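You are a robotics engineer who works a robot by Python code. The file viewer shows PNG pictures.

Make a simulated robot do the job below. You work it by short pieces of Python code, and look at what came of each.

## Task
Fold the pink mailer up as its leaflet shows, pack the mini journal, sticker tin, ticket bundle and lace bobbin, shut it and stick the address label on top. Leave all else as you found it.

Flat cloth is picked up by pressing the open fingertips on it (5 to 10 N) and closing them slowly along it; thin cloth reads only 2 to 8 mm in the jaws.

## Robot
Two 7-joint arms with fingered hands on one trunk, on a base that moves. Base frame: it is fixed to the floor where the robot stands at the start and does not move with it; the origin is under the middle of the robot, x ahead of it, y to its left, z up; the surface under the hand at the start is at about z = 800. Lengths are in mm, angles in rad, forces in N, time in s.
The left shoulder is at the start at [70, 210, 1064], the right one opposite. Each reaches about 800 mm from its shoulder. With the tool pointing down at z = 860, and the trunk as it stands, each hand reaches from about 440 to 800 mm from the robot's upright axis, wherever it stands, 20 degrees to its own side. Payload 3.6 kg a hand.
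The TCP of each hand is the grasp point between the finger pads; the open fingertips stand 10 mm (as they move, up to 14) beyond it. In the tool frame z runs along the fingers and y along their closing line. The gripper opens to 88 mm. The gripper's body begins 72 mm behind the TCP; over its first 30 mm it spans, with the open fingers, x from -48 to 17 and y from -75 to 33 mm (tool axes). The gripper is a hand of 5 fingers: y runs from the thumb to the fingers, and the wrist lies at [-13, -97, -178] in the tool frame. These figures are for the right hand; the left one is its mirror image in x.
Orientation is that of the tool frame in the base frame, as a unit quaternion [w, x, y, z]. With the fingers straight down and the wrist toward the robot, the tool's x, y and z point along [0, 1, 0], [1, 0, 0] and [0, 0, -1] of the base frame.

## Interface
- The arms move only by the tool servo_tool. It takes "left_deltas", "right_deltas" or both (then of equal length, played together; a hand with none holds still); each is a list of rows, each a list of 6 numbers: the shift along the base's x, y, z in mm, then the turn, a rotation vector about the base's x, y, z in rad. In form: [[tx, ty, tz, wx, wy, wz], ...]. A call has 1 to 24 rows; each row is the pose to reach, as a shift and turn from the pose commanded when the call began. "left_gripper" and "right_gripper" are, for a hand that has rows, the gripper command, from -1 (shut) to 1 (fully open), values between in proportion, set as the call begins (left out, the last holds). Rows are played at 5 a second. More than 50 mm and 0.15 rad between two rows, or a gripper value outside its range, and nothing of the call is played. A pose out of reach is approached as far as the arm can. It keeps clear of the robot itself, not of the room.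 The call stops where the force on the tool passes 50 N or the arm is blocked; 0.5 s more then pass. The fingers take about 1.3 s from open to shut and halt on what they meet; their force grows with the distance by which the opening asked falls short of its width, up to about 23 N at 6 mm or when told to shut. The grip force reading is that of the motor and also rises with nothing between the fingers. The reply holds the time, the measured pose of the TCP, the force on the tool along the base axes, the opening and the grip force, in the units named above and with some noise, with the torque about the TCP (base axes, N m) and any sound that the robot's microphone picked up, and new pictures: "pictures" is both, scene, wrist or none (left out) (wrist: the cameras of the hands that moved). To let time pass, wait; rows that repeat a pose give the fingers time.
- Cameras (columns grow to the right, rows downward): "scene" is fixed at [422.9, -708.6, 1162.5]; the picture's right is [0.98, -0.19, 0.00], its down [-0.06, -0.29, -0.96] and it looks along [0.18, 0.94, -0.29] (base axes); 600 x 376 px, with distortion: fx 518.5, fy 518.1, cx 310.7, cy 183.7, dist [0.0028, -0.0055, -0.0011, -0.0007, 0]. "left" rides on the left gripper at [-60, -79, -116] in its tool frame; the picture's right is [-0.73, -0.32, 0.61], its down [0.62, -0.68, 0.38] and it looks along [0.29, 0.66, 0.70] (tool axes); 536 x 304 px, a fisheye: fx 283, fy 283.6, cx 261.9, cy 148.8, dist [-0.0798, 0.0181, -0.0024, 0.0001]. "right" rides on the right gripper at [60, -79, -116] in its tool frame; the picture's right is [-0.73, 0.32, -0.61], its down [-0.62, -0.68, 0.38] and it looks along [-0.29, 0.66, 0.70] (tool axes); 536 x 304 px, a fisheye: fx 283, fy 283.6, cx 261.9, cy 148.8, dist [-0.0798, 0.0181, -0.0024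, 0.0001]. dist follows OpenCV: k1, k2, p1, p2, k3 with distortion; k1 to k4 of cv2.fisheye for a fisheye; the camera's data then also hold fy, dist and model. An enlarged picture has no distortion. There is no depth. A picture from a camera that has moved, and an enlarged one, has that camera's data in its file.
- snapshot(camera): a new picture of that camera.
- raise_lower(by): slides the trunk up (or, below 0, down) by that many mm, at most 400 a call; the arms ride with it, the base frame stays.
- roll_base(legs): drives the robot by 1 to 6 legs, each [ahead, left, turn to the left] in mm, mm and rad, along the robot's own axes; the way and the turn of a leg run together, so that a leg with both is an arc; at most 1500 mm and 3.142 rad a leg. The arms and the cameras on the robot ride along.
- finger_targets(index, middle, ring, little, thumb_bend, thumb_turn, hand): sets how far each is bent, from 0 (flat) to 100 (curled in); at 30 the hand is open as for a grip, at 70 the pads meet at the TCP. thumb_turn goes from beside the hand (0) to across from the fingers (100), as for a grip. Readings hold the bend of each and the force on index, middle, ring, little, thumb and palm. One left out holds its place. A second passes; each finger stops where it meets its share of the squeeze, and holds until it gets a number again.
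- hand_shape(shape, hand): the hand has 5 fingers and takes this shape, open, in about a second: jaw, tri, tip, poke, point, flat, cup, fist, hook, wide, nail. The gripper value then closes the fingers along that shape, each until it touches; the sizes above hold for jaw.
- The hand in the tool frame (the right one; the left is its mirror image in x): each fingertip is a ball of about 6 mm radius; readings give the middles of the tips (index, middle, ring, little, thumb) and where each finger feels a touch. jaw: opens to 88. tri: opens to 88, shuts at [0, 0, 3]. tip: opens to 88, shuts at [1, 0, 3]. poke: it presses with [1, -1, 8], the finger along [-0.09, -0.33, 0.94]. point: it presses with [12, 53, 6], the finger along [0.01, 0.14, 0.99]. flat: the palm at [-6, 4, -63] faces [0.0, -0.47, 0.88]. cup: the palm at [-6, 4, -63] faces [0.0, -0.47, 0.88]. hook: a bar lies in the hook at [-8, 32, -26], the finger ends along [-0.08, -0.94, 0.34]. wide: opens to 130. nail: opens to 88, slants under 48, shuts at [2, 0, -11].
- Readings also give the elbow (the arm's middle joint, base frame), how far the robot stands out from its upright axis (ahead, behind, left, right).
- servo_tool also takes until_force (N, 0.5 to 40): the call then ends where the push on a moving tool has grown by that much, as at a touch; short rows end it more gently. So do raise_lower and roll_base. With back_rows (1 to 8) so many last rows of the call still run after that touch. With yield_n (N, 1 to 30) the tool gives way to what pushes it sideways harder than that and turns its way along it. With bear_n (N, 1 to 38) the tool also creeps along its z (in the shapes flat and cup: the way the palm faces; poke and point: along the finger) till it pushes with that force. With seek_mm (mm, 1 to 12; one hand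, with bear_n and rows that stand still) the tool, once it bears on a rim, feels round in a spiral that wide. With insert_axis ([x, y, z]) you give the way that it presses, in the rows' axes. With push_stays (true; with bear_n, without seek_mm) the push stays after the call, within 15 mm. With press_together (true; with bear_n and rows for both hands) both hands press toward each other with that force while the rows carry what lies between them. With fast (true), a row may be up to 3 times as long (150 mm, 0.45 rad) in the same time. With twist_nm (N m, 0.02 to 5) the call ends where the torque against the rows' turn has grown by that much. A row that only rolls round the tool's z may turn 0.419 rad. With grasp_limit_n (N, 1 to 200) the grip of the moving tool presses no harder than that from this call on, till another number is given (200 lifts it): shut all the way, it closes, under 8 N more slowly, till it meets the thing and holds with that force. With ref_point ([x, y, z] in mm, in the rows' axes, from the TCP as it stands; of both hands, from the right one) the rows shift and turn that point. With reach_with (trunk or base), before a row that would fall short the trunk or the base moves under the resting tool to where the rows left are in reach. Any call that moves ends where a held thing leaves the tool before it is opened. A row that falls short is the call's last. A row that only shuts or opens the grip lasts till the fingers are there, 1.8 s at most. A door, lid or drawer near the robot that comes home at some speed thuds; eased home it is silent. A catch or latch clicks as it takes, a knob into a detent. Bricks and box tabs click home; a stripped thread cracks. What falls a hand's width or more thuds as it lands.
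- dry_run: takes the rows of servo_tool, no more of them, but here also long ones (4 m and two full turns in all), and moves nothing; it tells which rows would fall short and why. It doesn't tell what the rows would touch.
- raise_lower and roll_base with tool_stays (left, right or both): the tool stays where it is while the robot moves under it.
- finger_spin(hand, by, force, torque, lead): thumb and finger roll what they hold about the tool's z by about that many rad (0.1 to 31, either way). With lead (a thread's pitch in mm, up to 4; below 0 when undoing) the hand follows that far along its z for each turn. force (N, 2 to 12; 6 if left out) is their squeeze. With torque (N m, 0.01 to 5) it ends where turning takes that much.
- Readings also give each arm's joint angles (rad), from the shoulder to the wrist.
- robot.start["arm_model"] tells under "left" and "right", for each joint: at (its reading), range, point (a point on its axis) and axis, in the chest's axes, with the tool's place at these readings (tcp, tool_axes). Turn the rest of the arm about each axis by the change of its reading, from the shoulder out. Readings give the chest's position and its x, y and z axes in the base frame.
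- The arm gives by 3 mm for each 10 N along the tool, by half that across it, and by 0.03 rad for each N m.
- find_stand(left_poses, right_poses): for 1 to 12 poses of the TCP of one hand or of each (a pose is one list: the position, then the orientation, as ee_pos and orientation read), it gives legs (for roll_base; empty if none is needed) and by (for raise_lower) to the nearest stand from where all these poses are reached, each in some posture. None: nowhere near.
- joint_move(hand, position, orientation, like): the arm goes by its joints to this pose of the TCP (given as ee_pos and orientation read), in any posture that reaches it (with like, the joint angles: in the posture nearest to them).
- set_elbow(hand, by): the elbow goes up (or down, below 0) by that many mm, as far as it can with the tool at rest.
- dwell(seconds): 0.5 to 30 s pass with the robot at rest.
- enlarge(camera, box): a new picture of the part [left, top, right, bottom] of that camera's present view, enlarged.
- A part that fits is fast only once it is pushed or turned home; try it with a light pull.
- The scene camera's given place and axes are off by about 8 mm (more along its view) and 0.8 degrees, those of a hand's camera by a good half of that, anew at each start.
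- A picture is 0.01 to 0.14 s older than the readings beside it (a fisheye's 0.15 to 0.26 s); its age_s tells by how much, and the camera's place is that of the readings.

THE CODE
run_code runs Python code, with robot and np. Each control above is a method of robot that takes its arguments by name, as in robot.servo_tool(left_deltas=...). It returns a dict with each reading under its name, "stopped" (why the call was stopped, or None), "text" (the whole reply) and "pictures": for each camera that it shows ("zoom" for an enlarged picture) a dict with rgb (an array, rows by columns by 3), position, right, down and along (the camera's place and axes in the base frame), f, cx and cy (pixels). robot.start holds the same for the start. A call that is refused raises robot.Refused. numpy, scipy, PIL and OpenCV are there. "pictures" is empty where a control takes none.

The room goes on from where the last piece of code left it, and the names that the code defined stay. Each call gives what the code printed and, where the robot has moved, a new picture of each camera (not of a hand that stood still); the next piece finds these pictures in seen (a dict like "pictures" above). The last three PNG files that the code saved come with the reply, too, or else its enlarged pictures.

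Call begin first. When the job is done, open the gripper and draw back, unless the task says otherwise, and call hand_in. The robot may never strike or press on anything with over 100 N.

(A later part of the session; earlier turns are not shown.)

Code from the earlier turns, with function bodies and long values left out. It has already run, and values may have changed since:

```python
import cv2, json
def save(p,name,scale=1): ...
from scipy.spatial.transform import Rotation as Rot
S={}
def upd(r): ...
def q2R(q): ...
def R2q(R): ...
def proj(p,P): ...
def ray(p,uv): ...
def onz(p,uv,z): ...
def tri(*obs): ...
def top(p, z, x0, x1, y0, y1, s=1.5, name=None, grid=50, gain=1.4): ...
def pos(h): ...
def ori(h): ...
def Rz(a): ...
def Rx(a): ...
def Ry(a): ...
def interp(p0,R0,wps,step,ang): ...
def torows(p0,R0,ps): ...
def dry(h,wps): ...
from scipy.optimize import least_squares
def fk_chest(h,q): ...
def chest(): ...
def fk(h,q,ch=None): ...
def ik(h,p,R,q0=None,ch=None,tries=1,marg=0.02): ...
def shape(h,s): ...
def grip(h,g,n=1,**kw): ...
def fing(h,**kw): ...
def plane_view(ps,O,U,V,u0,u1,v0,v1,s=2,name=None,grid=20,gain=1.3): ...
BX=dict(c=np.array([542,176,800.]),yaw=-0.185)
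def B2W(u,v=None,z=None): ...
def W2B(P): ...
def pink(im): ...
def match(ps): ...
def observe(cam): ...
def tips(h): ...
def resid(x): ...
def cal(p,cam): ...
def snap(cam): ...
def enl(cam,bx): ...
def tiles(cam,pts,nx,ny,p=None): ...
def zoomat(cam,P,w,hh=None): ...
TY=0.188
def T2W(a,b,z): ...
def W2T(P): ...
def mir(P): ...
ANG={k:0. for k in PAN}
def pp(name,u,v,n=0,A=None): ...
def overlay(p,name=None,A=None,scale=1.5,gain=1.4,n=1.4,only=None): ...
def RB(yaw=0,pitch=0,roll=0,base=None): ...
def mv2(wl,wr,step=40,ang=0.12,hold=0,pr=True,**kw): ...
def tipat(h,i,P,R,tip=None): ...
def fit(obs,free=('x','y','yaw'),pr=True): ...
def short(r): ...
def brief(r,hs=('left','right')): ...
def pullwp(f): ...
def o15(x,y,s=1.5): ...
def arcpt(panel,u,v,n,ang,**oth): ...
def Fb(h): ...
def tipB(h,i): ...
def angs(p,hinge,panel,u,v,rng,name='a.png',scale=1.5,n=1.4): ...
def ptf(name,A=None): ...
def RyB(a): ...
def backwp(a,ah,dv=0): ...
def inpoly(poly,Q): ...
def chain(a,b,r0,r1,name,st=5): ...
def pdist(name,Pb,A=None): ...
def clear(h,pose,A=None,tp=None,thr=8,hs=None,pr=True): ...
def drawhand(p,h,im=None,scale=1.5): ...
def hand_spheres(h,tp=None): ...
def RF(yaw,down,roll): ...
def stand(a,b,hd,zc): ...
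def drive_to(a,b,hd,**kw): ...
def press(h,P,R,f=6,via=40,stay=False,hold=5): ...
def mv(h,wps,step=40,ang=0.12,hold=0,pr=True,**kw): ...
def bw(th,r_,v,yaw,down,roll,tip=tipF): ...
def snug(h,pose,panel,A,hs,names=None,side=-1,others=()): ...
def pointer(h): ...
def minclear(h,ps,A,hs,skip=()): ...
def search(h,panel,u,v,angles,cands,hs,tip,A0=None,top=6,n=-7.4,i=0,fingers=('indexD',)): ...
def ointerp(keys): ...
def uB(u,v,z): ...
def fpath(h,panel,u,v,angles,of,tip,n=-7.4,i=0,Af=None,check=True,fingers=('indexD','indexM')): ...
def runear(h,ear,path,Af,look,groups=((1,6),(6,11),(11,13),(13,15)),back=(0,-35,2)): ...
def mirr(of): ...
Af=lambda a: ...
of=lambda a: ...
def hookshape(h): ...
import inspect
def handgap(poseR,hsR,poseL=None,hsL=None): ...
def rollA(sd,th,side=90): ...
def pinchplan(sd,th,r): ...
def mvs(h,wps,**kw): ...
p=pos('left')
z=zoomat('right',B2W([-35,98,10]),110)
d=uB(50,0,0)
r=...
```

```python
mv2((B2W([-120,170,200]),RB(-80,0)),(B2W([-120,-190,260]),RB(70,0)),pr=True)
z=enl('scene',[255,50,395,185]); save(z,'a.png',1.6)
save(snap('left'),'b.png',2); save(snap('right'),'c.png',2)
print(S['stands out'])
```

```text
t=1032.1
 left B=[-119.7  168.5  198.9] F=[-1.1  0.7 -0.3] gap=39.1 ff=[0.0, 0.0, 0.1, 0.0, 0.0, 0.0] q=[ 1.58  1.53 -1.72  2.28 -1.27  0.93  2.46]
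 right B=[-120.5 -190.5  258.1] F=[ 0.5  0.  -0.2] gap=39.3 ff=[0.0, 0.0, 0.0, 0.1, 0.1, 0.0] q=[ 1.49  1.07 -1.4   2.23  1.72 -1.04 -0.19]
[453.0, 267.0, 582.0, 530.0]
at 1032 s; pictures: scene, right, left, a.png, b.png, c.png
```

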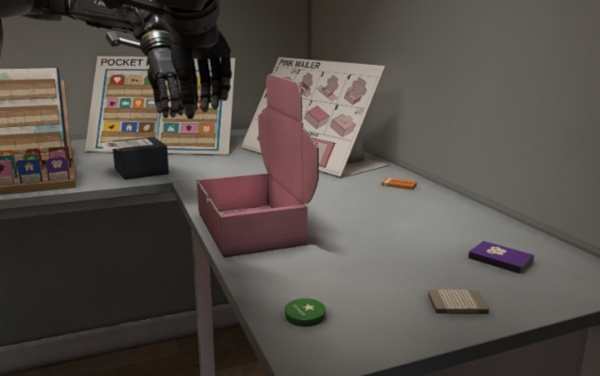

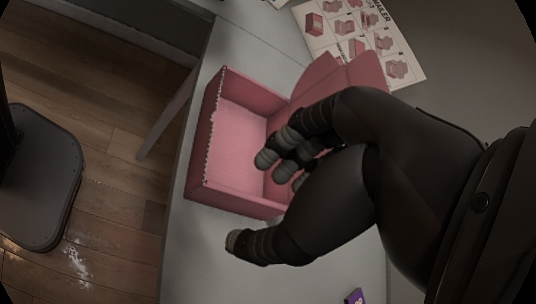

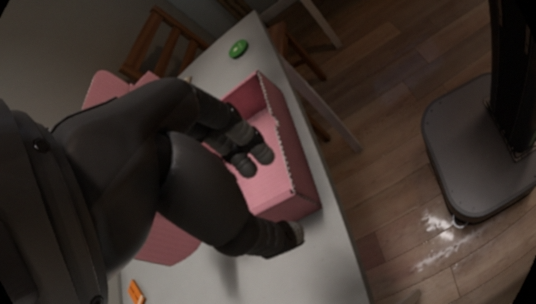

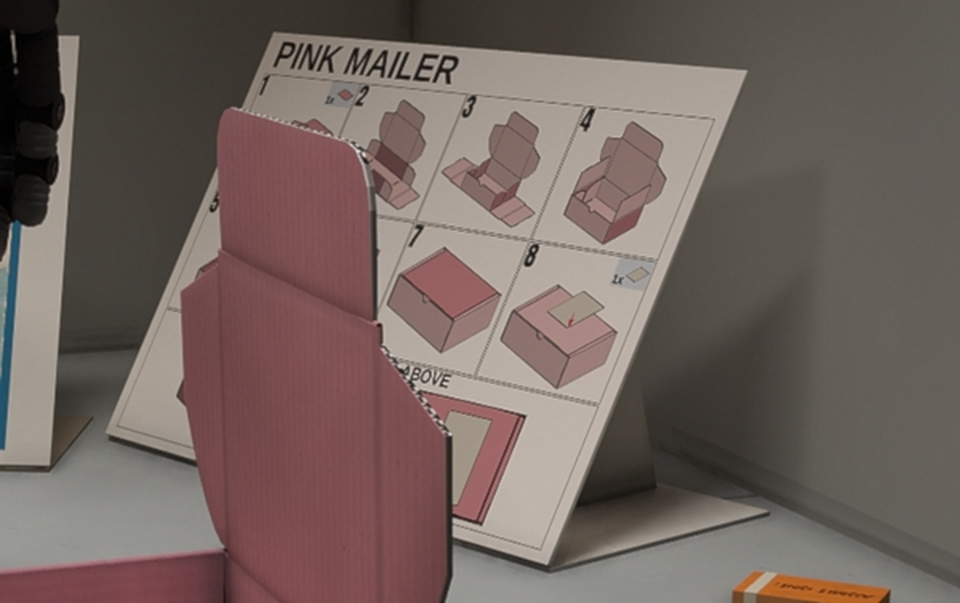

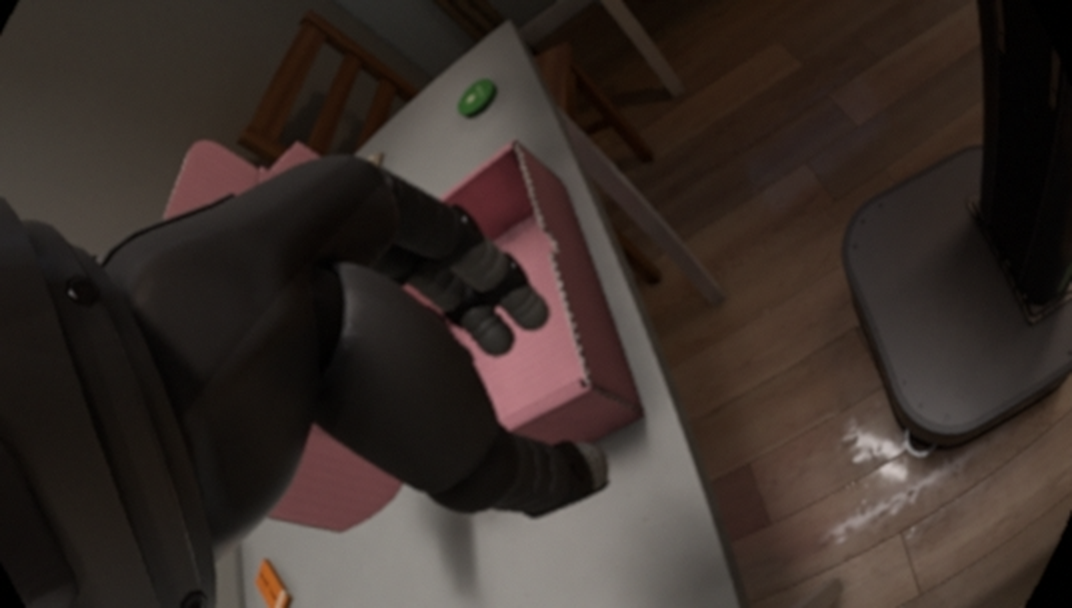

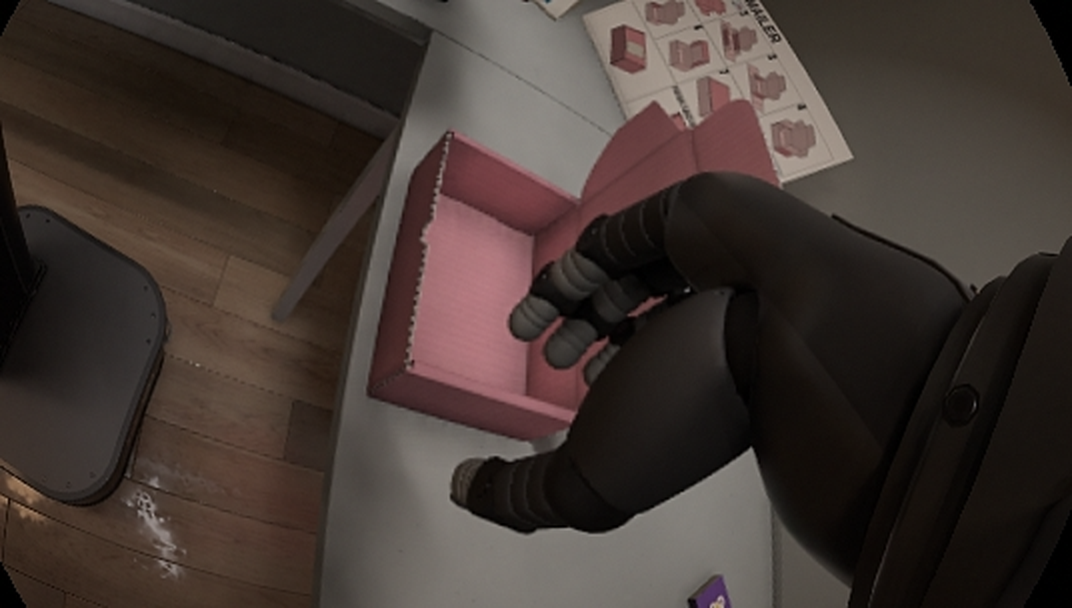

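```python
pl=snap('left'); pr_=snap('right')
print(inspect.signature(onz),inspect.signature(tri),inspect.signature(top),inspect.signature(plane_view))
for nm,p,px in[('leg right',pl,(715,298)),('chair1',pl,(655,280)),('chair2',pl,(648,158)),('other leg',pl,(677,92)),('leg left',pr_,(280,318))]:
    print(nm,np.round(W2T(onz(p,np.array(px)/2,0))))
x,y,th=S['robot x, y, heading']
for z in(150,200,250,300,350):
    print(z,[np.round((Rz(th).T@(onz(p,np.array(px)/2,z)-[x,y,0]))[:2]).tolist() for p,px in[(pl,(972,203)),(pl,(1032,318)),(pl,(847,260)),(pl,(900,415)),(pl,(1040,392)),(pl,(930,168)),(pr_,(165,320)),(pr_,(120,460)),(pr_,(45,268))]])
for h,P in(('right',T2W(441,-166,10)),('right',T2W(289,-259,10)),('left',T2W(495,246,10))):
    for yaw in(0,45,90):
        R=RB(yaw if h=='right' else -yaw,0); q=Rot.from_matrix(R).as_quat()[[3,0,1,2]]
        try:
            r=robot.find_stand(**{h+'_poses':[list(map(float,P))+list(map(float,q))]}); print(h,yaw,r['text'][:300].replace('\n',' | '))
        except Exception as e: print(e)
```

```text
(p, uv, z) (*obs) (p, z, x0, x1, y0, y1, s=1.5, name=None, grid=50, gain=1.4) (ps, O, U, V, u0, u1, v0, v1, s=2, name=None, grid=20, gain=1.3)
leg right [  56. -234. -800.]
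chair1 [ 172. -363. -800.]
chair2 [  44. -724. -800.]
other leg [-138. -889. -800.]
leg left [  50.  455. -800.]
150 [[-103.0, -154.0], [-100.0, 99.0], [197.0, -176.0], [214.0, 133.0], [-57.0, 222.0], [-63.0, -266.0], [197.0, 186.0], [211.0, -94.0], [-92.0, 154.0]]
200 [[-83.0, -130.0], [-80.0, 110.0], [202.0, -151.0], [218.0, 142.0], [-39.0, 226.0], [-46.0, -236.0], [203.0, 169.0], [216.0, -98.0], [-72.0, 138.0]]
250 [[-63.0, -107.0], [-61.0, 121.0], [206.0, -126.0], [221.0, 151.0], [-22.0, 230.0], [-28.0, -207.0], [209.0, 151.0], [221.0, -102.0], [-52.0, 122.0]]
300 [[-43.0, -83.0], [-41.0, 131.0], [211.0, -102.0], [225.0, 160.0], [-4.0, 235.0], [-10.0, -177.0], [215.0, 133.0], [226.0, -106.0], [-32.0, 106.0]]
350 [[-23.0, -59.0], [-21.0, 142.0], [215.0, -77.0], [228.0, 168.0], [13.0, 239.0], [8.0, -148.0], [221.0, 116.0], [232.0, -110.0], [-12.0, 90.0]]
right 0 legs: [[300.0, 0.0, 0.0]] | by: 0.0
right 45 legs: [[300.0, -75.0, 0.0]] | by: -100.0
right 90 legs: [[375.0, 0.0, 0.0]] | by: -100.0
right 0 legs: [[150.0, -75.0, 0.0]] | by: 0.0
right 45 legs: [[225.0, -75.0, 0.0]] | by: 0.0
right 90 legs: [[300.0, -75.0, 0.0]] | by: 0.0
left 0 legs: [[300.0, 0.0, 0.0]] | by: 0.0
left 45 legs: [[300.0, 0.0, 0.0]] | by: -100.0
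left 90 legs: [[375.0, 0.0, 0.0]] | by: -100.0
at 1032 s; pictures: scene
```

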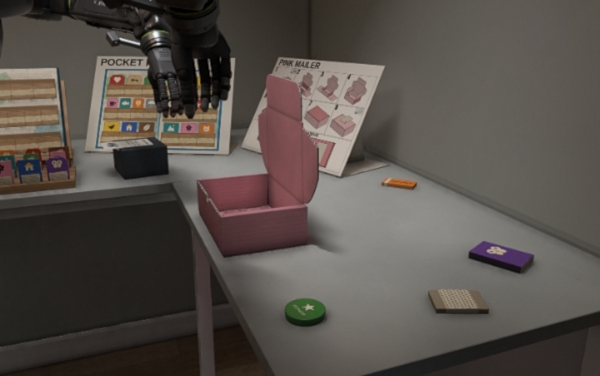

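```python
IT={'tin':T2W(80,-153,8),'bob':T2W(289,-259,5),'jou':T2W(441,-166,7),'tic':T2W(495,246,4)}
ZI={k:zoomat('scene',P,100 if k!='tic' else 60) for k,P in IT.items()}
print({k:v['rgb'].shape for k,v in ZI.items()})
from PIL import Image
def sheet(ps,name,cols=2,scale=1.0,gain=1.3):
    ims=[np.clip(p['rgb']*gain,0,255).astype(np.uint8) for p in ps]; h=max(i.shape[0] for i in ims); w=max(i.shape[1] for i in ims)
    rows=(len(ims)+cols-1)//cols; M=np.zeros((rows*h,cols*w,3),np.uint8)
    for k,i in enumerate(ims): M[(k//cols)*h:(k//cols)*h+i.shape[0],(k%cols)*w:(k%cols)*w+i.shape[1]]=i
    Image.fromarray(M).resize((int(M.shape[1]*scale),int(M.shape[0]*scale)),Image.LANCZOS).save(name); return w,h
print(sheet([ZI[k] for k in('tin','bob','jou','tic')],'a.png'))
```

```text
{'tin': (377, 600, 3), 'bob': (377, 600, 3), 'jou': (377, 600, 3), 'tic': (377, 600, 3)}
(600, 377)
at 1032 s; pictures: a.png
```

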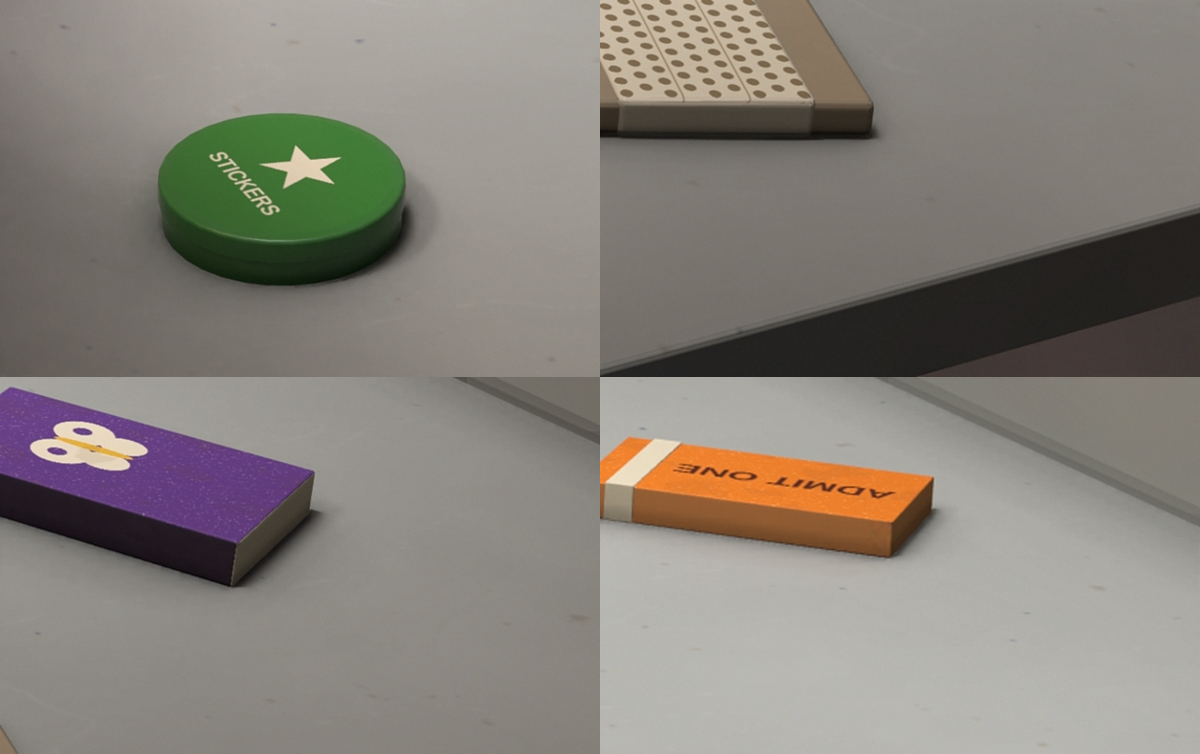

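```python
def bx(cx,cy,w): return [cx-w/2,cy-w*0.3133,cx+w/2,cy+w*0.3133]
ZI={'tin':enl('scene',bx(305,312,90)),'bob':enl('scene',bx(458,301,90)),'jou':enl('scene',bx(501,256,90)),'tic':enl('scene',bx(400,184,60))}
print(sheet([ZI[k] for k in('tin','bob','jou','tic')],'a.png'))
```

```text
(600, 377)
at 1032 s; pictures: a.png
```

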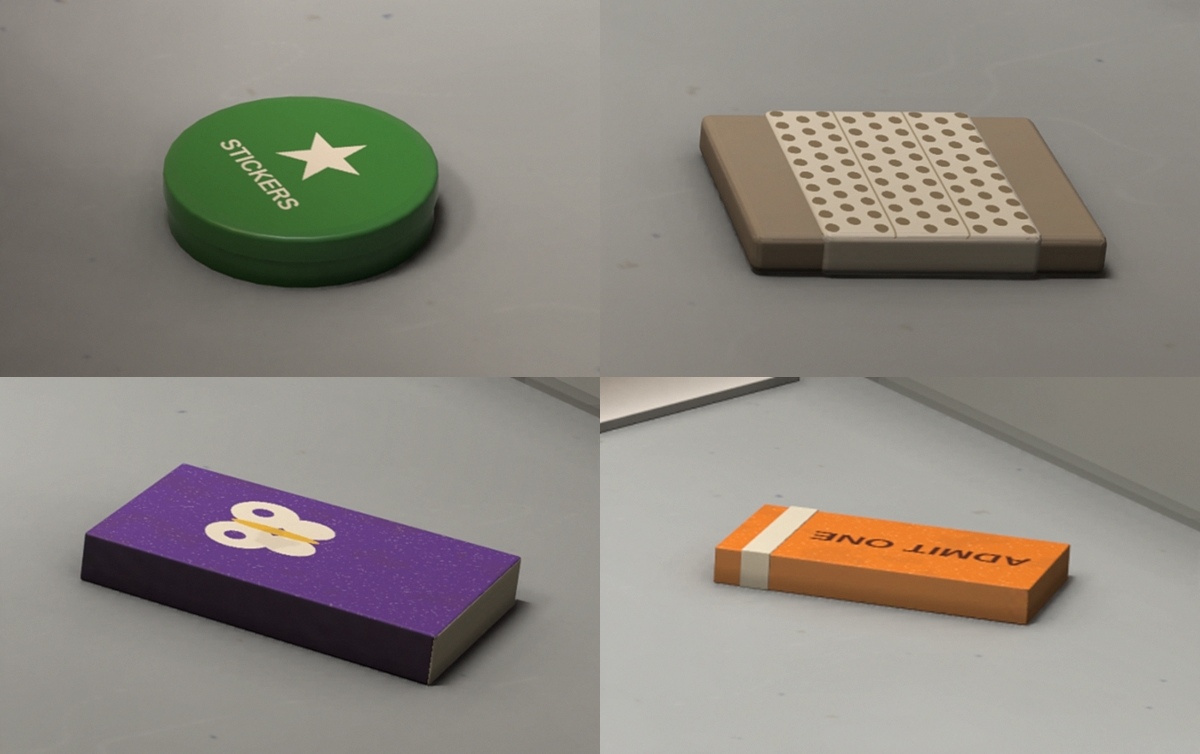

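```python
def fitbox(obs,x0,z0=800,pr=True):
    "obs: (pic,(sx,sy,sz),px) ; x0=[cx,cy,yaw,L,W,H]"
    def f(x):
        out=[]
        for p,s,px in obs:
            P=np.array([x[0],x[1],z0])+Rz(x[2])@np.array([s[0]*x[3]/2,s[1]*x[4]/2,s[2]*x[5]])
            o,d=ray(p,px); out+=list(np.cross(d,P-o))
        return np.array(out)
    s=least_squares(f,x0); x=s.x
    if pr: print('c',np.round(x[:2],1),'T',np.round(W2T([x[0],x[1],800])[:2],1),'yaw-TY %.1f'%np.degrees(x[2]-TY),'LWH',np.round(x[3:],1),'res',np.round(np.abs(s.fun).max(),2))
    return x
O={}
p=ZI['jou']; oJ=[(p,(-1,-1,1),(86,532-377)),(p,(-1,-1,0),(81,579-377)),(p,(1,-1,1),(433,637-377)),(p,(1,-1,0),(429,684-377)),(p,(1,1,1),(521,557-377)),(p,(1,1,0),(516,602-377)),(p,(-1,1,1),(182,463-377))]
O['jou']=fitbox(oJ,[860,0,-1,85,60,14])
p=ZI['tic']; oT=[(p,(-1,-1,1),(716-600,548-377)),(p,(-1,-1,0),(714-600,582-377)),(p,(1,-1,1),(1029-600,590-377)),(p,(1,-1,0),(1027-600,624-377)),(p,(1,1,1),(1070-600,545-377)),(p,(1,1,0),(1068-600,578-377)),(p,(-1,1,1),(765-600,504-377))]
O['tic']=fitbox(oT,[850,390,-0.7,75,38,9])
p=ZI['bob']; oB=[(p,(-1,-1,1),(754-600,239)),(p,(-1,-1,0),(752-600,269)),(p,(1,-1,1),(1107-600,240)),(p,(1,-1,0),(1105-600,272)),(p,(1,1,1),(1031-600,118)),(p,(-1,1,1),(702-600,115)),(p,(-1,1,0),(699-600,146))]
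O['bob']=fitbox(oB,[740,-140,-0.2,75,50,8],z0=801)
p=ZI['tin']
def ftin(x):
    out=[]
    for px,z in[((164,172),1),((301,96),1),((438,172),1),((301,240),1),((200,220),1),((400,220),1),((200,120),1),((400,121),1),((301,286),0),((220,272),0),((380,272),0)]:
        P=onz(p,px,800+z*x[3]); out.append(np.linalg.norm(P[:2]-x[:2])-x[2]/2)
    return out
s=least_squares(ftin,[530,-135,54,14]); print(np.round(s.x,1),np.round(W2T([*s.x[:2],800]),1),np.round(s.fun,1)); O['tin']=np.array([s.x[0],s.x[1],0,s.x[2],s.x[2],s.x[3]])
```

```text
c [871.9 -24.4] T [ 433.4 -107.3] yaw-TY -62.8 LWH [84.6 57.7 12. ] res 0.37
c [852.7 390.1] T [492.1 303.5] yaw-TY -46.4 LWH [74.7 40.   8.3] res 0.17
c [ 738.  -142.6] T [ 279.9 -198.4] yaw-TY -21.9 LWH [69.5 49.   7. ] res 0.21
[ 529.7 -132.4   53.4    9.6] [  77.1 -149.5    0. ] [-0.2  0.4  0.1 -0.4  0.4  0.3 -0.1 -0.3  0.   0.  -0.1]
at 1032 s; pictures: none, as the robot has not moved
```

```python
def RW(x,y,z):
    X,Y,th=S['robot x, y, heading']; return np.array([X,Y,0])+Rz(th)@np.array([x,y,z],float)
def RR(yaw,pitch=0,roll=0): return RB(yaw,pitch,roll,base=S['robot x, y, heading'][2])
def RT(yaw,pitch=0,roll=0): return RB(yaw,pitch,roll,base=TY)
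def grasp_pose(k,head,dx=0,z=10):
    R=RB(head,base=O[k][2]); return (np.array([O[k][0],O[k][1],800+z])+R[:,0]*dx,R)
gJ=grasp_pose('jou',90,15)
for st in[(-220,50,0,1212),(-220,50,0,1150),(-250,50,0,1150),(-200,50,0,1180)]:
    ch=stand(*st); print(st,ik('right',*gJ,ch=ch),ik('right',gJ[0]+[0,0,100],gJ[1],ch=ch)[0],ik('right',B2W([10,41,13]),RB(90),ch=ch),ik('right',B2W([0,41,110]),RB(90),ch=ch)[0])
mv2((RW(260,330,1020),RR(-70)),(RW(430,-220,1000),RR(45)))
print(S['stands out'],np.round(W2T(S['left_elbow'])),np.round(W2T(S['right_elbow'])))
```

```text
(-220, 50, 0, 1212) (np.float64(0.0), array([ 0.96,  0.46, -1.19,  1.05,  1.01, -0.73,  0.09])) 0.0 (np.float64(0.0), array([ 0.96,  0.15, -1.66,  1.69,  0.92, -0.84,  0.04])) 0.0
(-220, 50, 0, 1150) (np.float64(0.0), array([ 1.08,  0.54, -1.26,  1.21,  1.05, -0.83,  0.2 ])) 0.0 (np.float64(0.0), array([ 1.15,  0.15, -1.69,  1.82,  1.02, -0.87,  0.18])) 0.0
(-250, 50, 0, 1150) (np.float64(0.0), array([ 1.12,  0.44, -1.24,  1.  ,  1.13, -0.81,  0.05])) 0.0 (np.float64(0.0), array([ 1.15,  0.15, -1.65,  1.73,  1.11, -0.86,  0.05])) 0.0
(-200, 50, 0, 1180) (np.float64(0.0), array([ 1.02,  0.57, -1.28,  1.27,  0.98, -0.79,  0.26])) 0.0 (np.float64(0.0), array([ 1.03,  0.15, -1.69,  1.82,  0.9 , -0.88,  0.18])) 0.0
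t=1033.9
 left B=[-208.7  264.9  221.7] F=[-0.2 -0.3  0.2] gap=39.1 ff=[0.1, 0.1, 0.0, 0.0, 0.0, 0.0] q=[ 1.68  2.06 -1.74  2.4  -1.13  1.16  2.15]
 right B=[ -99.2 -298.   202.6] F=[-0.1  0.3  0.2] gap=39.3 ff=[0.1, 0.1, 0.1, 0.0, 0.1, 0.0] q=[ 1.35  1.35 -1.48  2.23  1.38 -0.85  0.12]
[489.0, 267.0, 557.0, 570.0] [-409.  630.  405.] [-305. -386.  405.]
at 1034 s; pictures: scene, right, left
```

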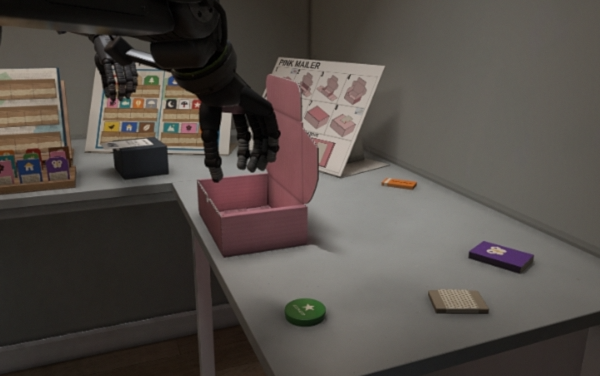

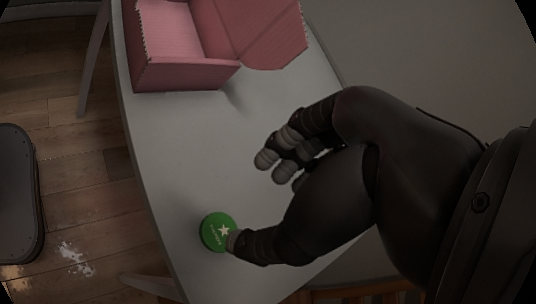

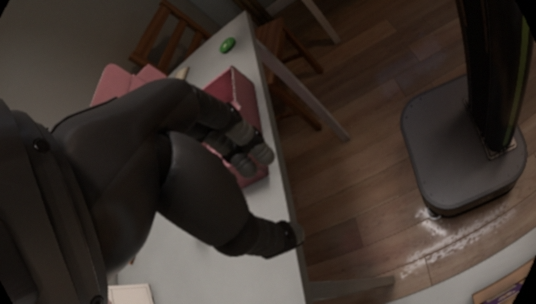

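```python
drive_to(-235,50,0)
mv('right',(gJ[0]+[0,0,90],gJ[1]),g=0.8)
def drawbox(p,x,name,z0=800,scale=1.5,gain=1.5,cyl=False):
    im=np.ascontiguousarray(np.clip(p['rgb']*gain,0,255).astype(np.uint8)); im=cv2.resize(im,None,fx=scale,fy=scale,interpolation=cv2.INTER_CUBIC)
    if cyl: pts=[(np.cos(a),np.sin(a)) for a in np.linspace(0,2*np.pi,41)]
    else: pts=[(-1+2*t,-1) for t in np.linspace(0,1,6)]+[(1,-1+2*t) for t in np.linspace(0,1,6)]+[(1-2*t,1) for t in np.linspace(0,1,6)]+[(-1,1-2*t) for t in np.linspace(0,1,6)]
    for zz in(0,1):
        P=[np.array([x[0],x[1],z0])+Rz(x[2])@np.array([a*x[3]/2,b*x[4]/2,zz*x[5]]) for a,b in pts]
        uv=np.array([np.ravel(proj(p,Q))[:2] for Q in P]); uv=(uv+0.5)*scale-0.5
        cv2.polylines(im,[np.round(uv*16).astype(np.int32)],False,(0,255,255),1,cv2.LINE_AA,4)
    Image.fromarray(im).save(name)
import cv2
drawbox(snap('right'),O['jou'],'a.png',scale=2)
```

```text
robot [-232.   51.] -0.1 chest z 1224.5 None
t=1038.1
 right B=[ 337.6 -264.5   98.5] F=[ 0.1  0.3 -0.5] gap=79.3 ff=[0.0, 0.0, 0.1, 0.0, 0.0, 0.1] q=[ 1.25  0.56 -1.49  1.19  1.22 -0.74  0.22]
at 1038 s; pictures: scene, right, left, a.png
```

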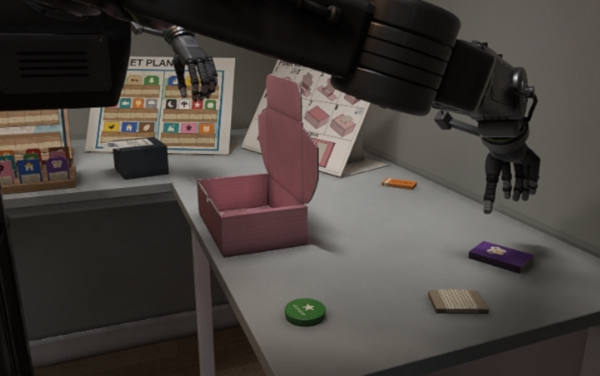

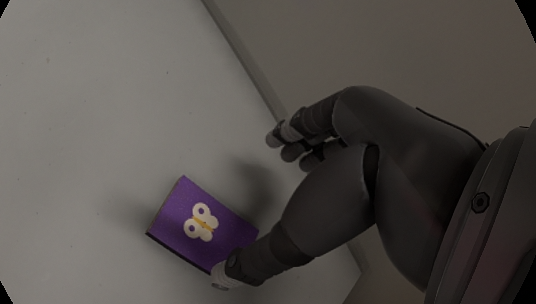

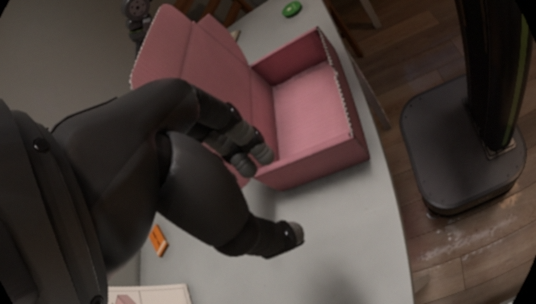

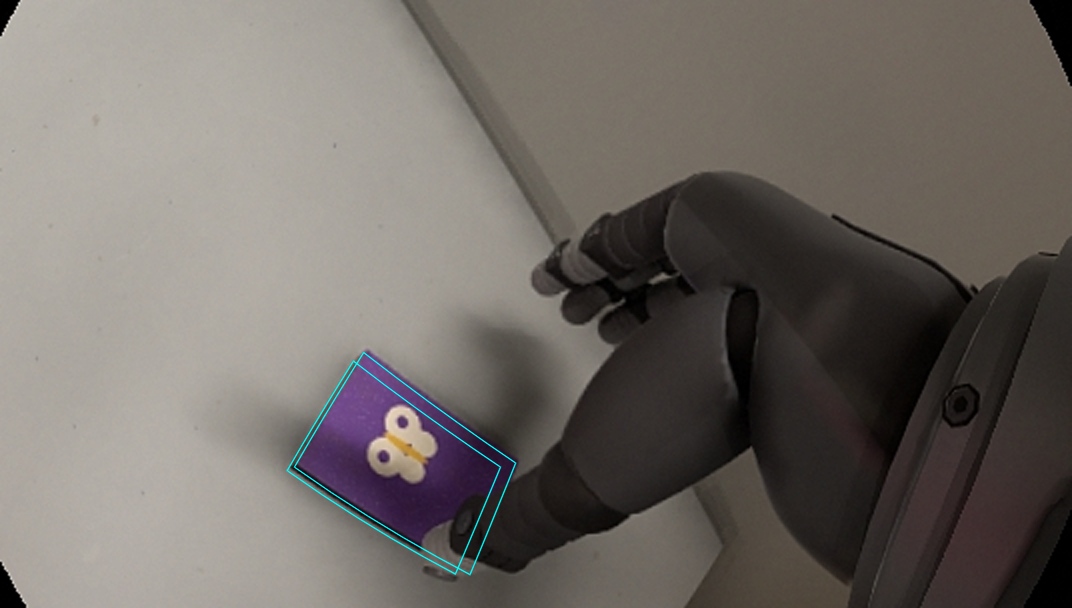

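```python
def pick(h,pose,g0,force=9,lift=60):
    P,R=pose
    mv(h,[(P+[0,0,25],R)],step=20,g=g0,pr=False)
    mv(h,(P+[0,0,-6],R),step=4,until_force=2.5,pr=False); p=pos(h); print('touch z',round(p[2]-800,1),S['stopped'] is not None)
    mv(h,(np.r_[P[:2],p[2]+1.0],R),pr=False)
    brief(grip(h,-1,7,grasp_limit_n=force),(h,))
    p=pos(h); mv(h,[(p+[0,0,16],None)],step=8,pr=False); mv(h,[(p+[0,0,lift],None)],step=20)
O['jou'][:2]+=1.5*gJ[1][:2,1]; gJ=grasp_pose('jou',90,15)
pick('right',gJ,0.7)
save(snap('right'),'a.png',2); save(zoomat('scene',pos('right'),120),'b.png',1.5)
```

```text
touch z 10.2 True
t=1044.7
 right B=[ 336.5 -263.5   12.1] F=[-0.9 -0.1  0.4] gap=53.1 ff=[4.7, 3.0, 1.2, 0.0, 8.5, 0.1] q=[ 1.12  0.45 -1.52  0.95  1.24 -0.57  0.1 ]
t=1046.8
 right B=[ 335.3 -262.5   71.9] F=[ 0.5  0.1 -0.4] gap=52.4 ff=[4.2, 2.7, 1.5, 0.1, 8.7, 0.1] q=[ 1.2   0.53 -1.49  1.13  1.2  -0.7   0.21]
at 1047 s; pictures: scene, right, a.png, b.png
```

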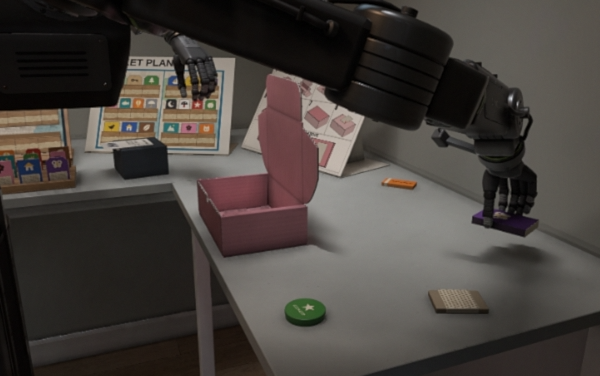

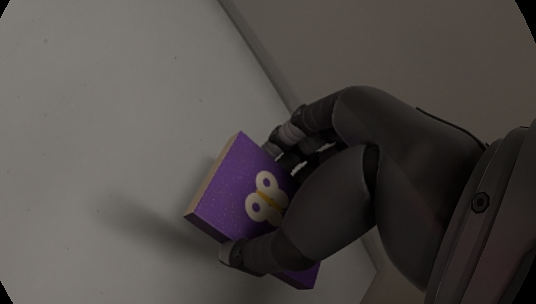

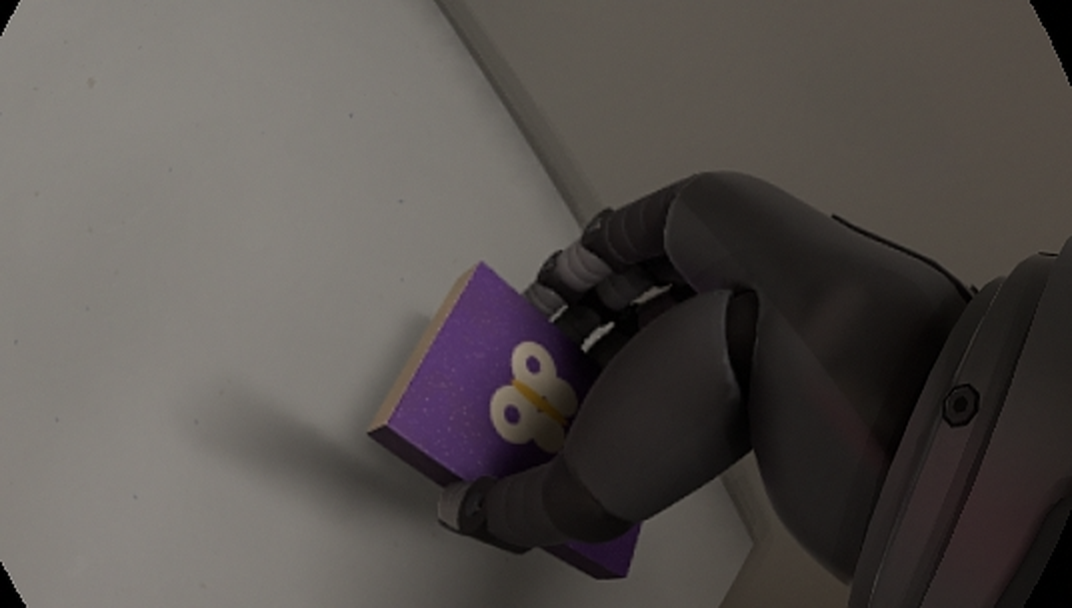

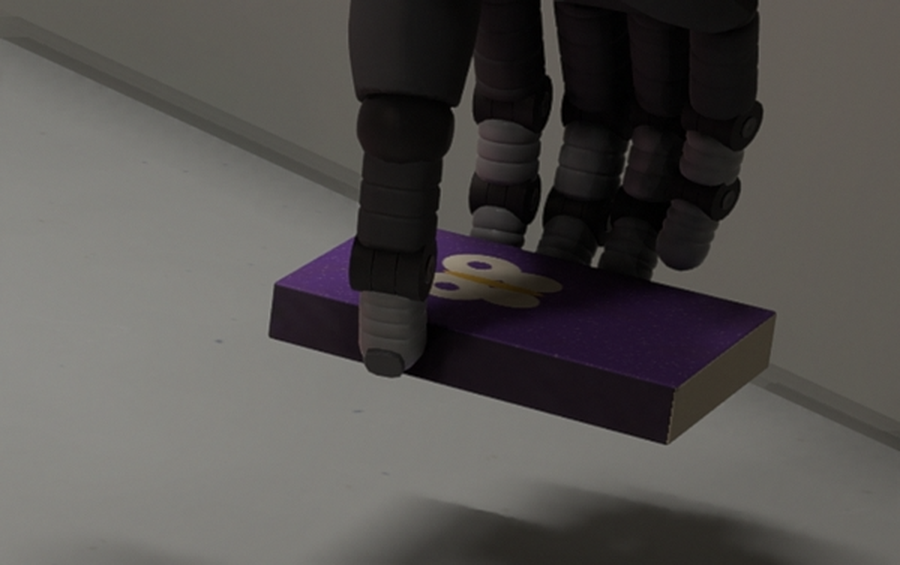

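```python
def fitrigid(obs,dims,c0,R0):
    def f(x):
        R=Rot.from_rotvec(x[3:]).as_matrix()@R0; out=[]
        for p,s,px in obs:
            o,d=ray(p,px); out+=list(np.cross(d,c0+x[:3]+R@(np.array(s)*dims/2)-o))
        return np.r_[out,0.15*x[:3]]
    s=least_squares(f,np.zeros(6)); return c0+s.x[:3],Rot.from_rotvec(s.x[3:]).as_matrix()@R0,np.abs(s.fun).max()
z=zoomat('scene',pos('right'),120); Rh_=ori('right')
c,R,e=fitrigid([(z,s,o15(*px)) for s,px in[((-1,-1,1),(276,283)),((-1,-1,-1),(269,336)),((1,-1,1),(677,388)),((1,-1,-1),(668,444)),((1,1,1),(776,312)),((1,1,-1),(770,363))]],O['jou'][3:],pos('right')+Rh_@[-15,0,5],Rz(O['jou'][2]))
print(np.round(Rh_.T@(c-pos('right')),1),np.round(np.degrees(Rot.from_matrix(Rz(O['jou'][2]).T@R).as_rotvec()),1),e)
mv('right',[(pos('right')+[0,0,50],None),(RW(440,-210,930),RR(80))],step=25,ang=0.1)
drive_to(-350,120,0)
ps=zoomat('scene',B2W([0,0,50]),200); overlay(ps,'a.png'); overlay(snap('right'),'b.png'); overlay(snap('left'),'c.png')
```

```text
[-15.6   0.6   5.5] [ 0.1  0.4 -0.6] 0.22051127700694906
t=1049.8
 right B=[ 117.8 -329.9  130. ] F=[ 0.2 -0.1  0.1] gap=52.0 ff=[5.0, 2.7, 1.0, 0.0, 8.5, 0.0] q=[ 1.13  1.17 -1.4   1.9   1.81 -0.92 -0.87]
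robot [-350.  118.] 0.0 chest z 1223.2 None
at 1052 s; pictures: scene, right, left, a.png, b.png, c.png
```

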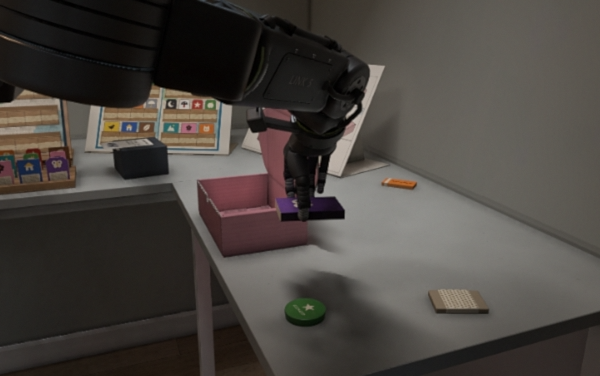

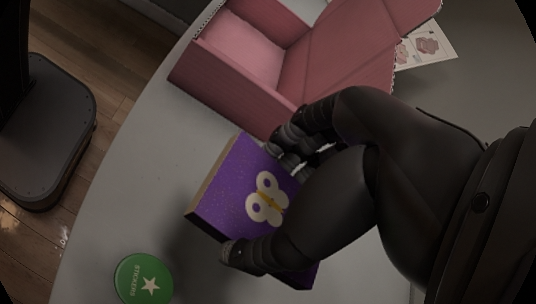

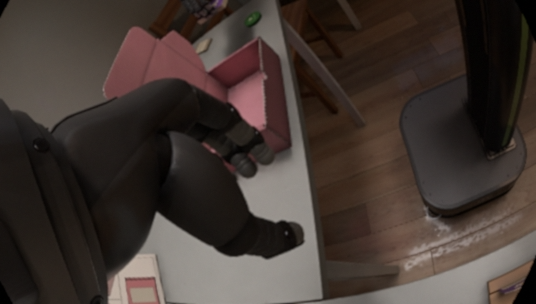

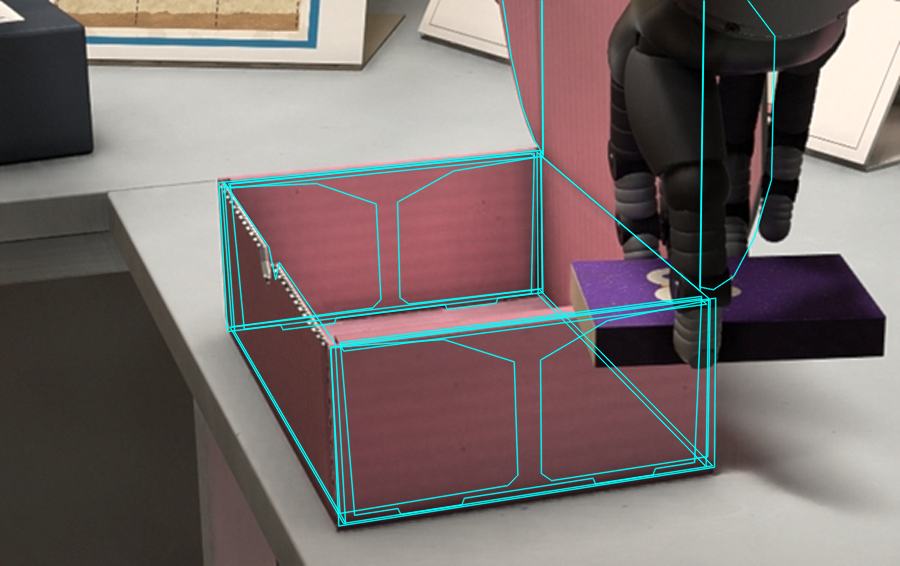

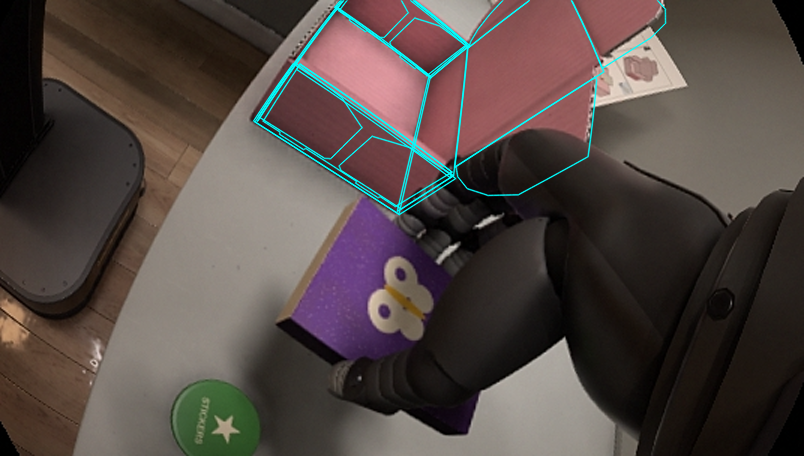

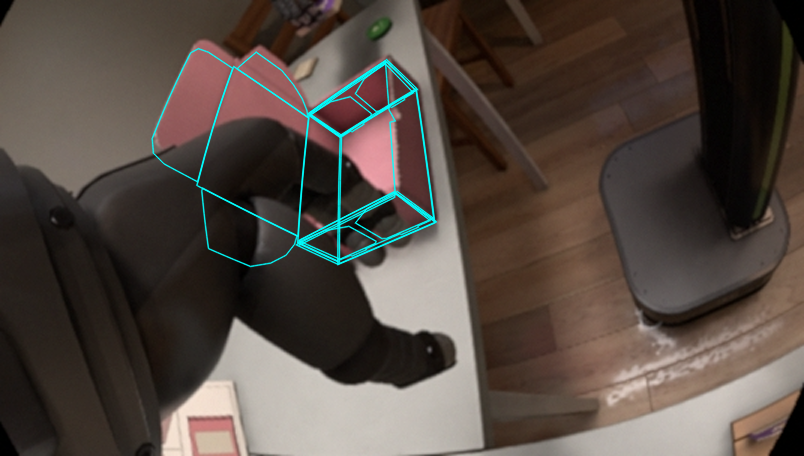

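```python
def place(h,u,v,R,uin,g_open,zfloor=13):
    mvs(h,(B2W([uin,v,115]),R),step=20,pr=False)
    mvs(h,(B2W([uin,v,32]),R),step=12,until_force=3,pr=False); print('lowered',np.round(W2B(pos(h)),1),S['stopped'])
    if S['stopped']: return
    mvs(h,(B2W([u,v,26]),R),step=5,until_force=2,hold=1); print(S['stopped'])
    if S['stopped']: return
    mvs(h,(B2W([u,v,zfloor-7]),R),step=3,until_force=2.5,pr=False); print('touch',np.round(W2B(pos(h)),1))
    p=pos(h); mv(h,(p+[0,0,0.7],None),g=g_open,hold=3)
    mv(h,[(p+[0,0,25],None)],step=10,pr=False)
    mv(h,[(B2W([uin,v,50]),None),(B2W([uin,v,120]),None)],step=20,pr=False)
mv('right',[(B2W([-15,-200,130]),RB(90)),(B2W([-15,30,125]),RB(90))],step=25,pr=False)
place('right',7,38,RB(90),-8,66/44-1)
overlay(snap('right'),'a.png')
```

```text
lowered [-6.4 37.1 32.4] None
t=1061.0
 right B=[ 5.7 37.7 27. ] F=[-0.6 -1.1  0.2] gap=52.3 ff=[4.7, 3.1, 1.2, 0.0, 8.8, 0.0] q=[ 1.06  0.29 -1.58  1.46  1.4  -0.78 -0.51]
None
touch [ 6.6 39.3 14.4]
t=1064.8
 right B=[ 6.3 39.3 14.4] F=[0.4 0.2 0. ] gap=64.9 ff=[0.1, 0.0, 0.1, 0.0, 0.1, 0.1] q=[ 1.03  0.28 -1.58  1.42  1.4  -0.76 -0.54]
at 1067 s; pictures: scene, right, a.png
```

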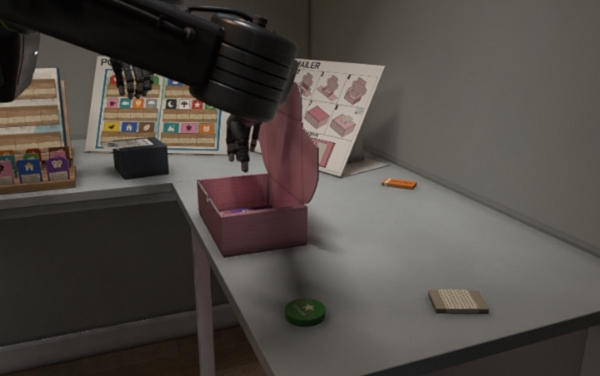

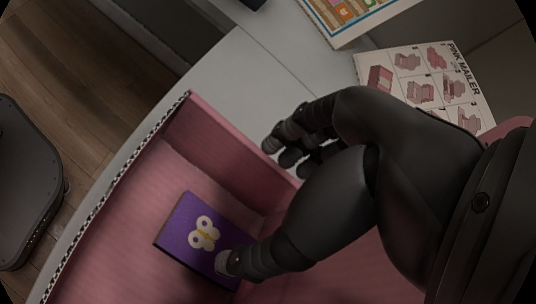

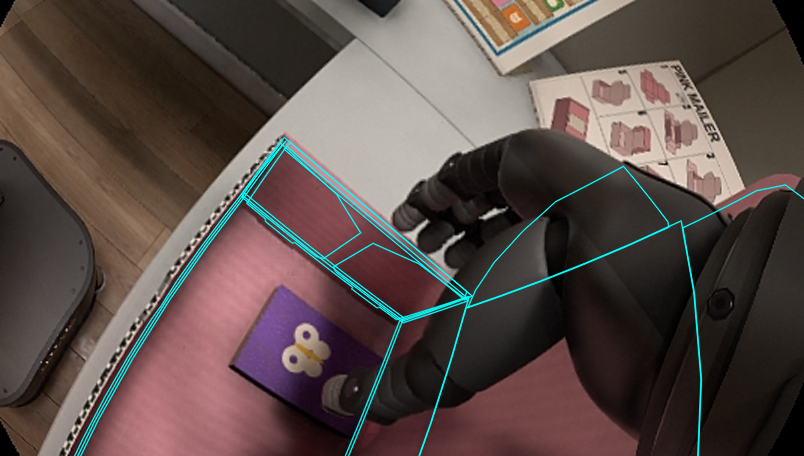

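```python
Rt=RT(60); Pt=np.array([*O['tin'][:2],810])
mv('right',[(B2W([-15,-200,130]),RB(85)),(Pt+[0,0,90],Rt)],step=30,pr=False)
shape('right','tri'); grip('right',0.65,3); print(S['right_fingertips'],S['right_finger_gap'])
drawbox(snap('right'),O['tin'],'a.png',scale=2,cyl=True)
```

```text
[[7.0, 41.8, 3.0], [-6.7, 41.4, 2.3], [-21.4, -6.1, -47.1], [-30.1, -7.2, -52.2], [0.7, -43.3, 3.6]] 74.1
at 1074 s; pictures: scene, right, a.png
```

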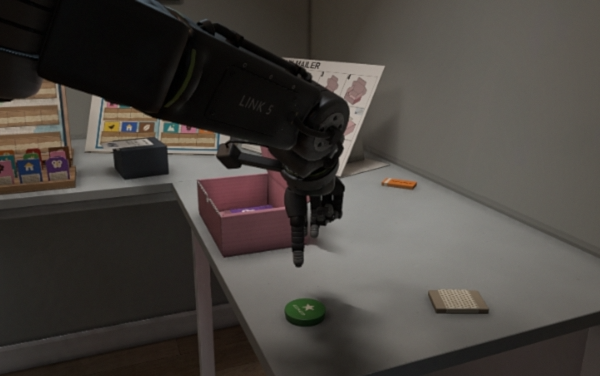

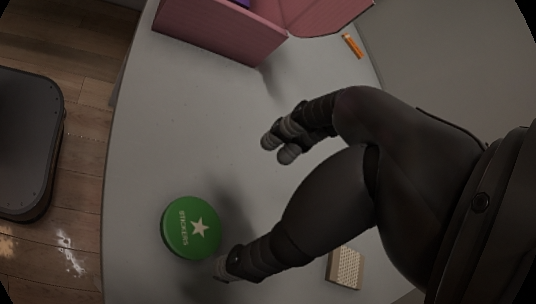

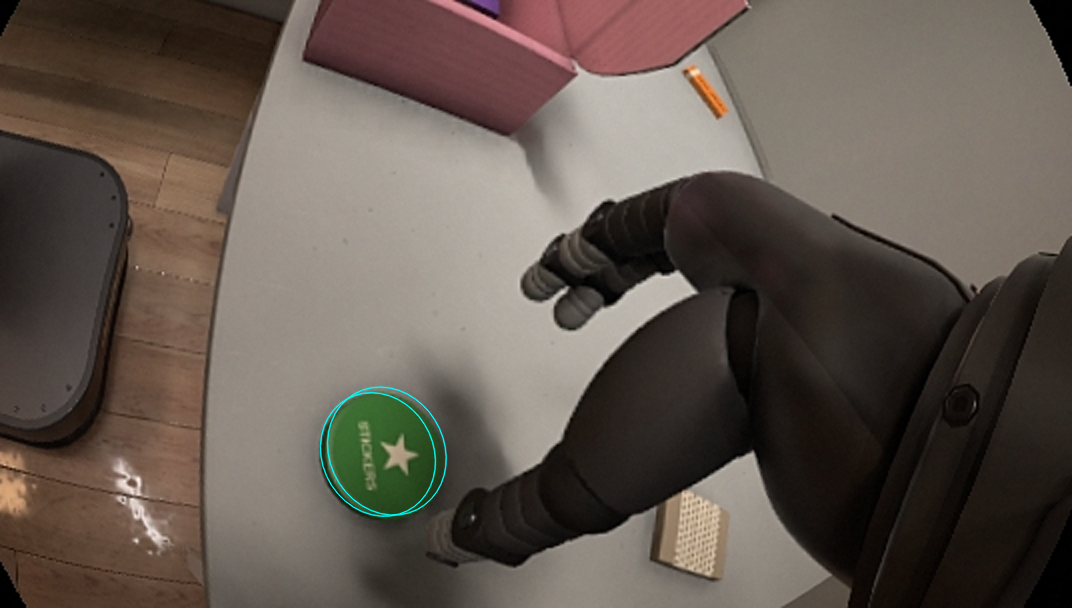

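```python
Pt=Pt-1.5*Rt[:,1]
pick('right',(Pt,Rt),0.65,force=8)
save(snap('right'),'a.png',2); save(zoomat('scene',pos('right'),120),'b.png',1.5)
```

```text
touch z 10.0 True
t=1081.0
 right B=[ -13.3 -318.1   11.3] F=[ 1.1 -0.7  0.2] gap=46.1 ff=[3.8, 3.4, 0.0, 0.0, 7.1, 0.0] q=[ 0.84  1.23 -1.46  1.77  1.69 -0.51 -0.78]
t=1083.6
 right B=[ -13.1 -319.7   71.4] F=[-0.4 -0.1  0. ] gap=18.6 ff=[0.0, 0.0, 0.2, 0.0, 0.1, 0.0] q=[ 0.92  1.32 -1.4   1.91  1.67 -0.62 -0.68]
  stopped in row 3 (right hand): the held thing left the tool; the commanded pose is now the measured one
Traceback (most recent call last):
  File "code141", line 2, in <module>
    pick('right',(Pt,Rt),0.65,force=8)
    ~~~~^^^^^^^^^^^^^^^^^^^^^^^^^^^^^^
  File "code137", line 7, in pick
    p=pos(h); mv(h,[(p+[0,0,16],None)],step=8,pr=False); mv(h,[(p+[0,0,lift],None)],step=20)
                                                         ~~^^^^^^^^^^^^^^^^^^^^^^^^^^^^^^^^^
  File "code68", line 14, in mv
    if odd: raise RuntimeError('stopped')
            ^^^^^^^^^^^^^^^^^^^^^^^^^^^^^
RuntimeError: stopped
at 1084 s; pictures: scene, right
```

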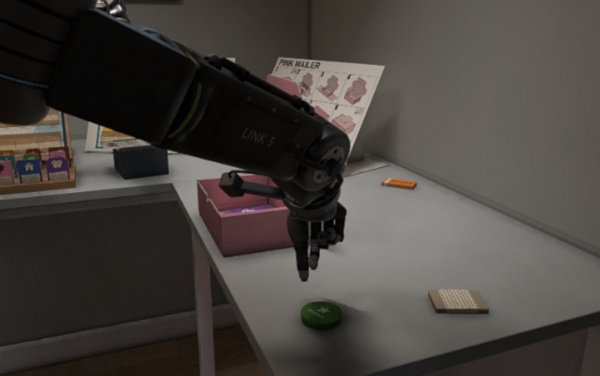

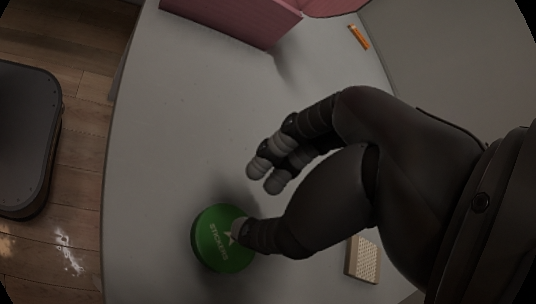

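```python
grip('right',0.65,4); mv('right',(pos('right')+[0,0,25],None),pr=False)
zt=enl('scene',bx(321,316,80)); save(zt,'a.png',1.5)
zr=zoomat('right',np.array([545,-145,805]),130); save(zr,'b.png',1.5)
```

```text
at 1087 s; pictures: scene, right, a.png, b.png
```

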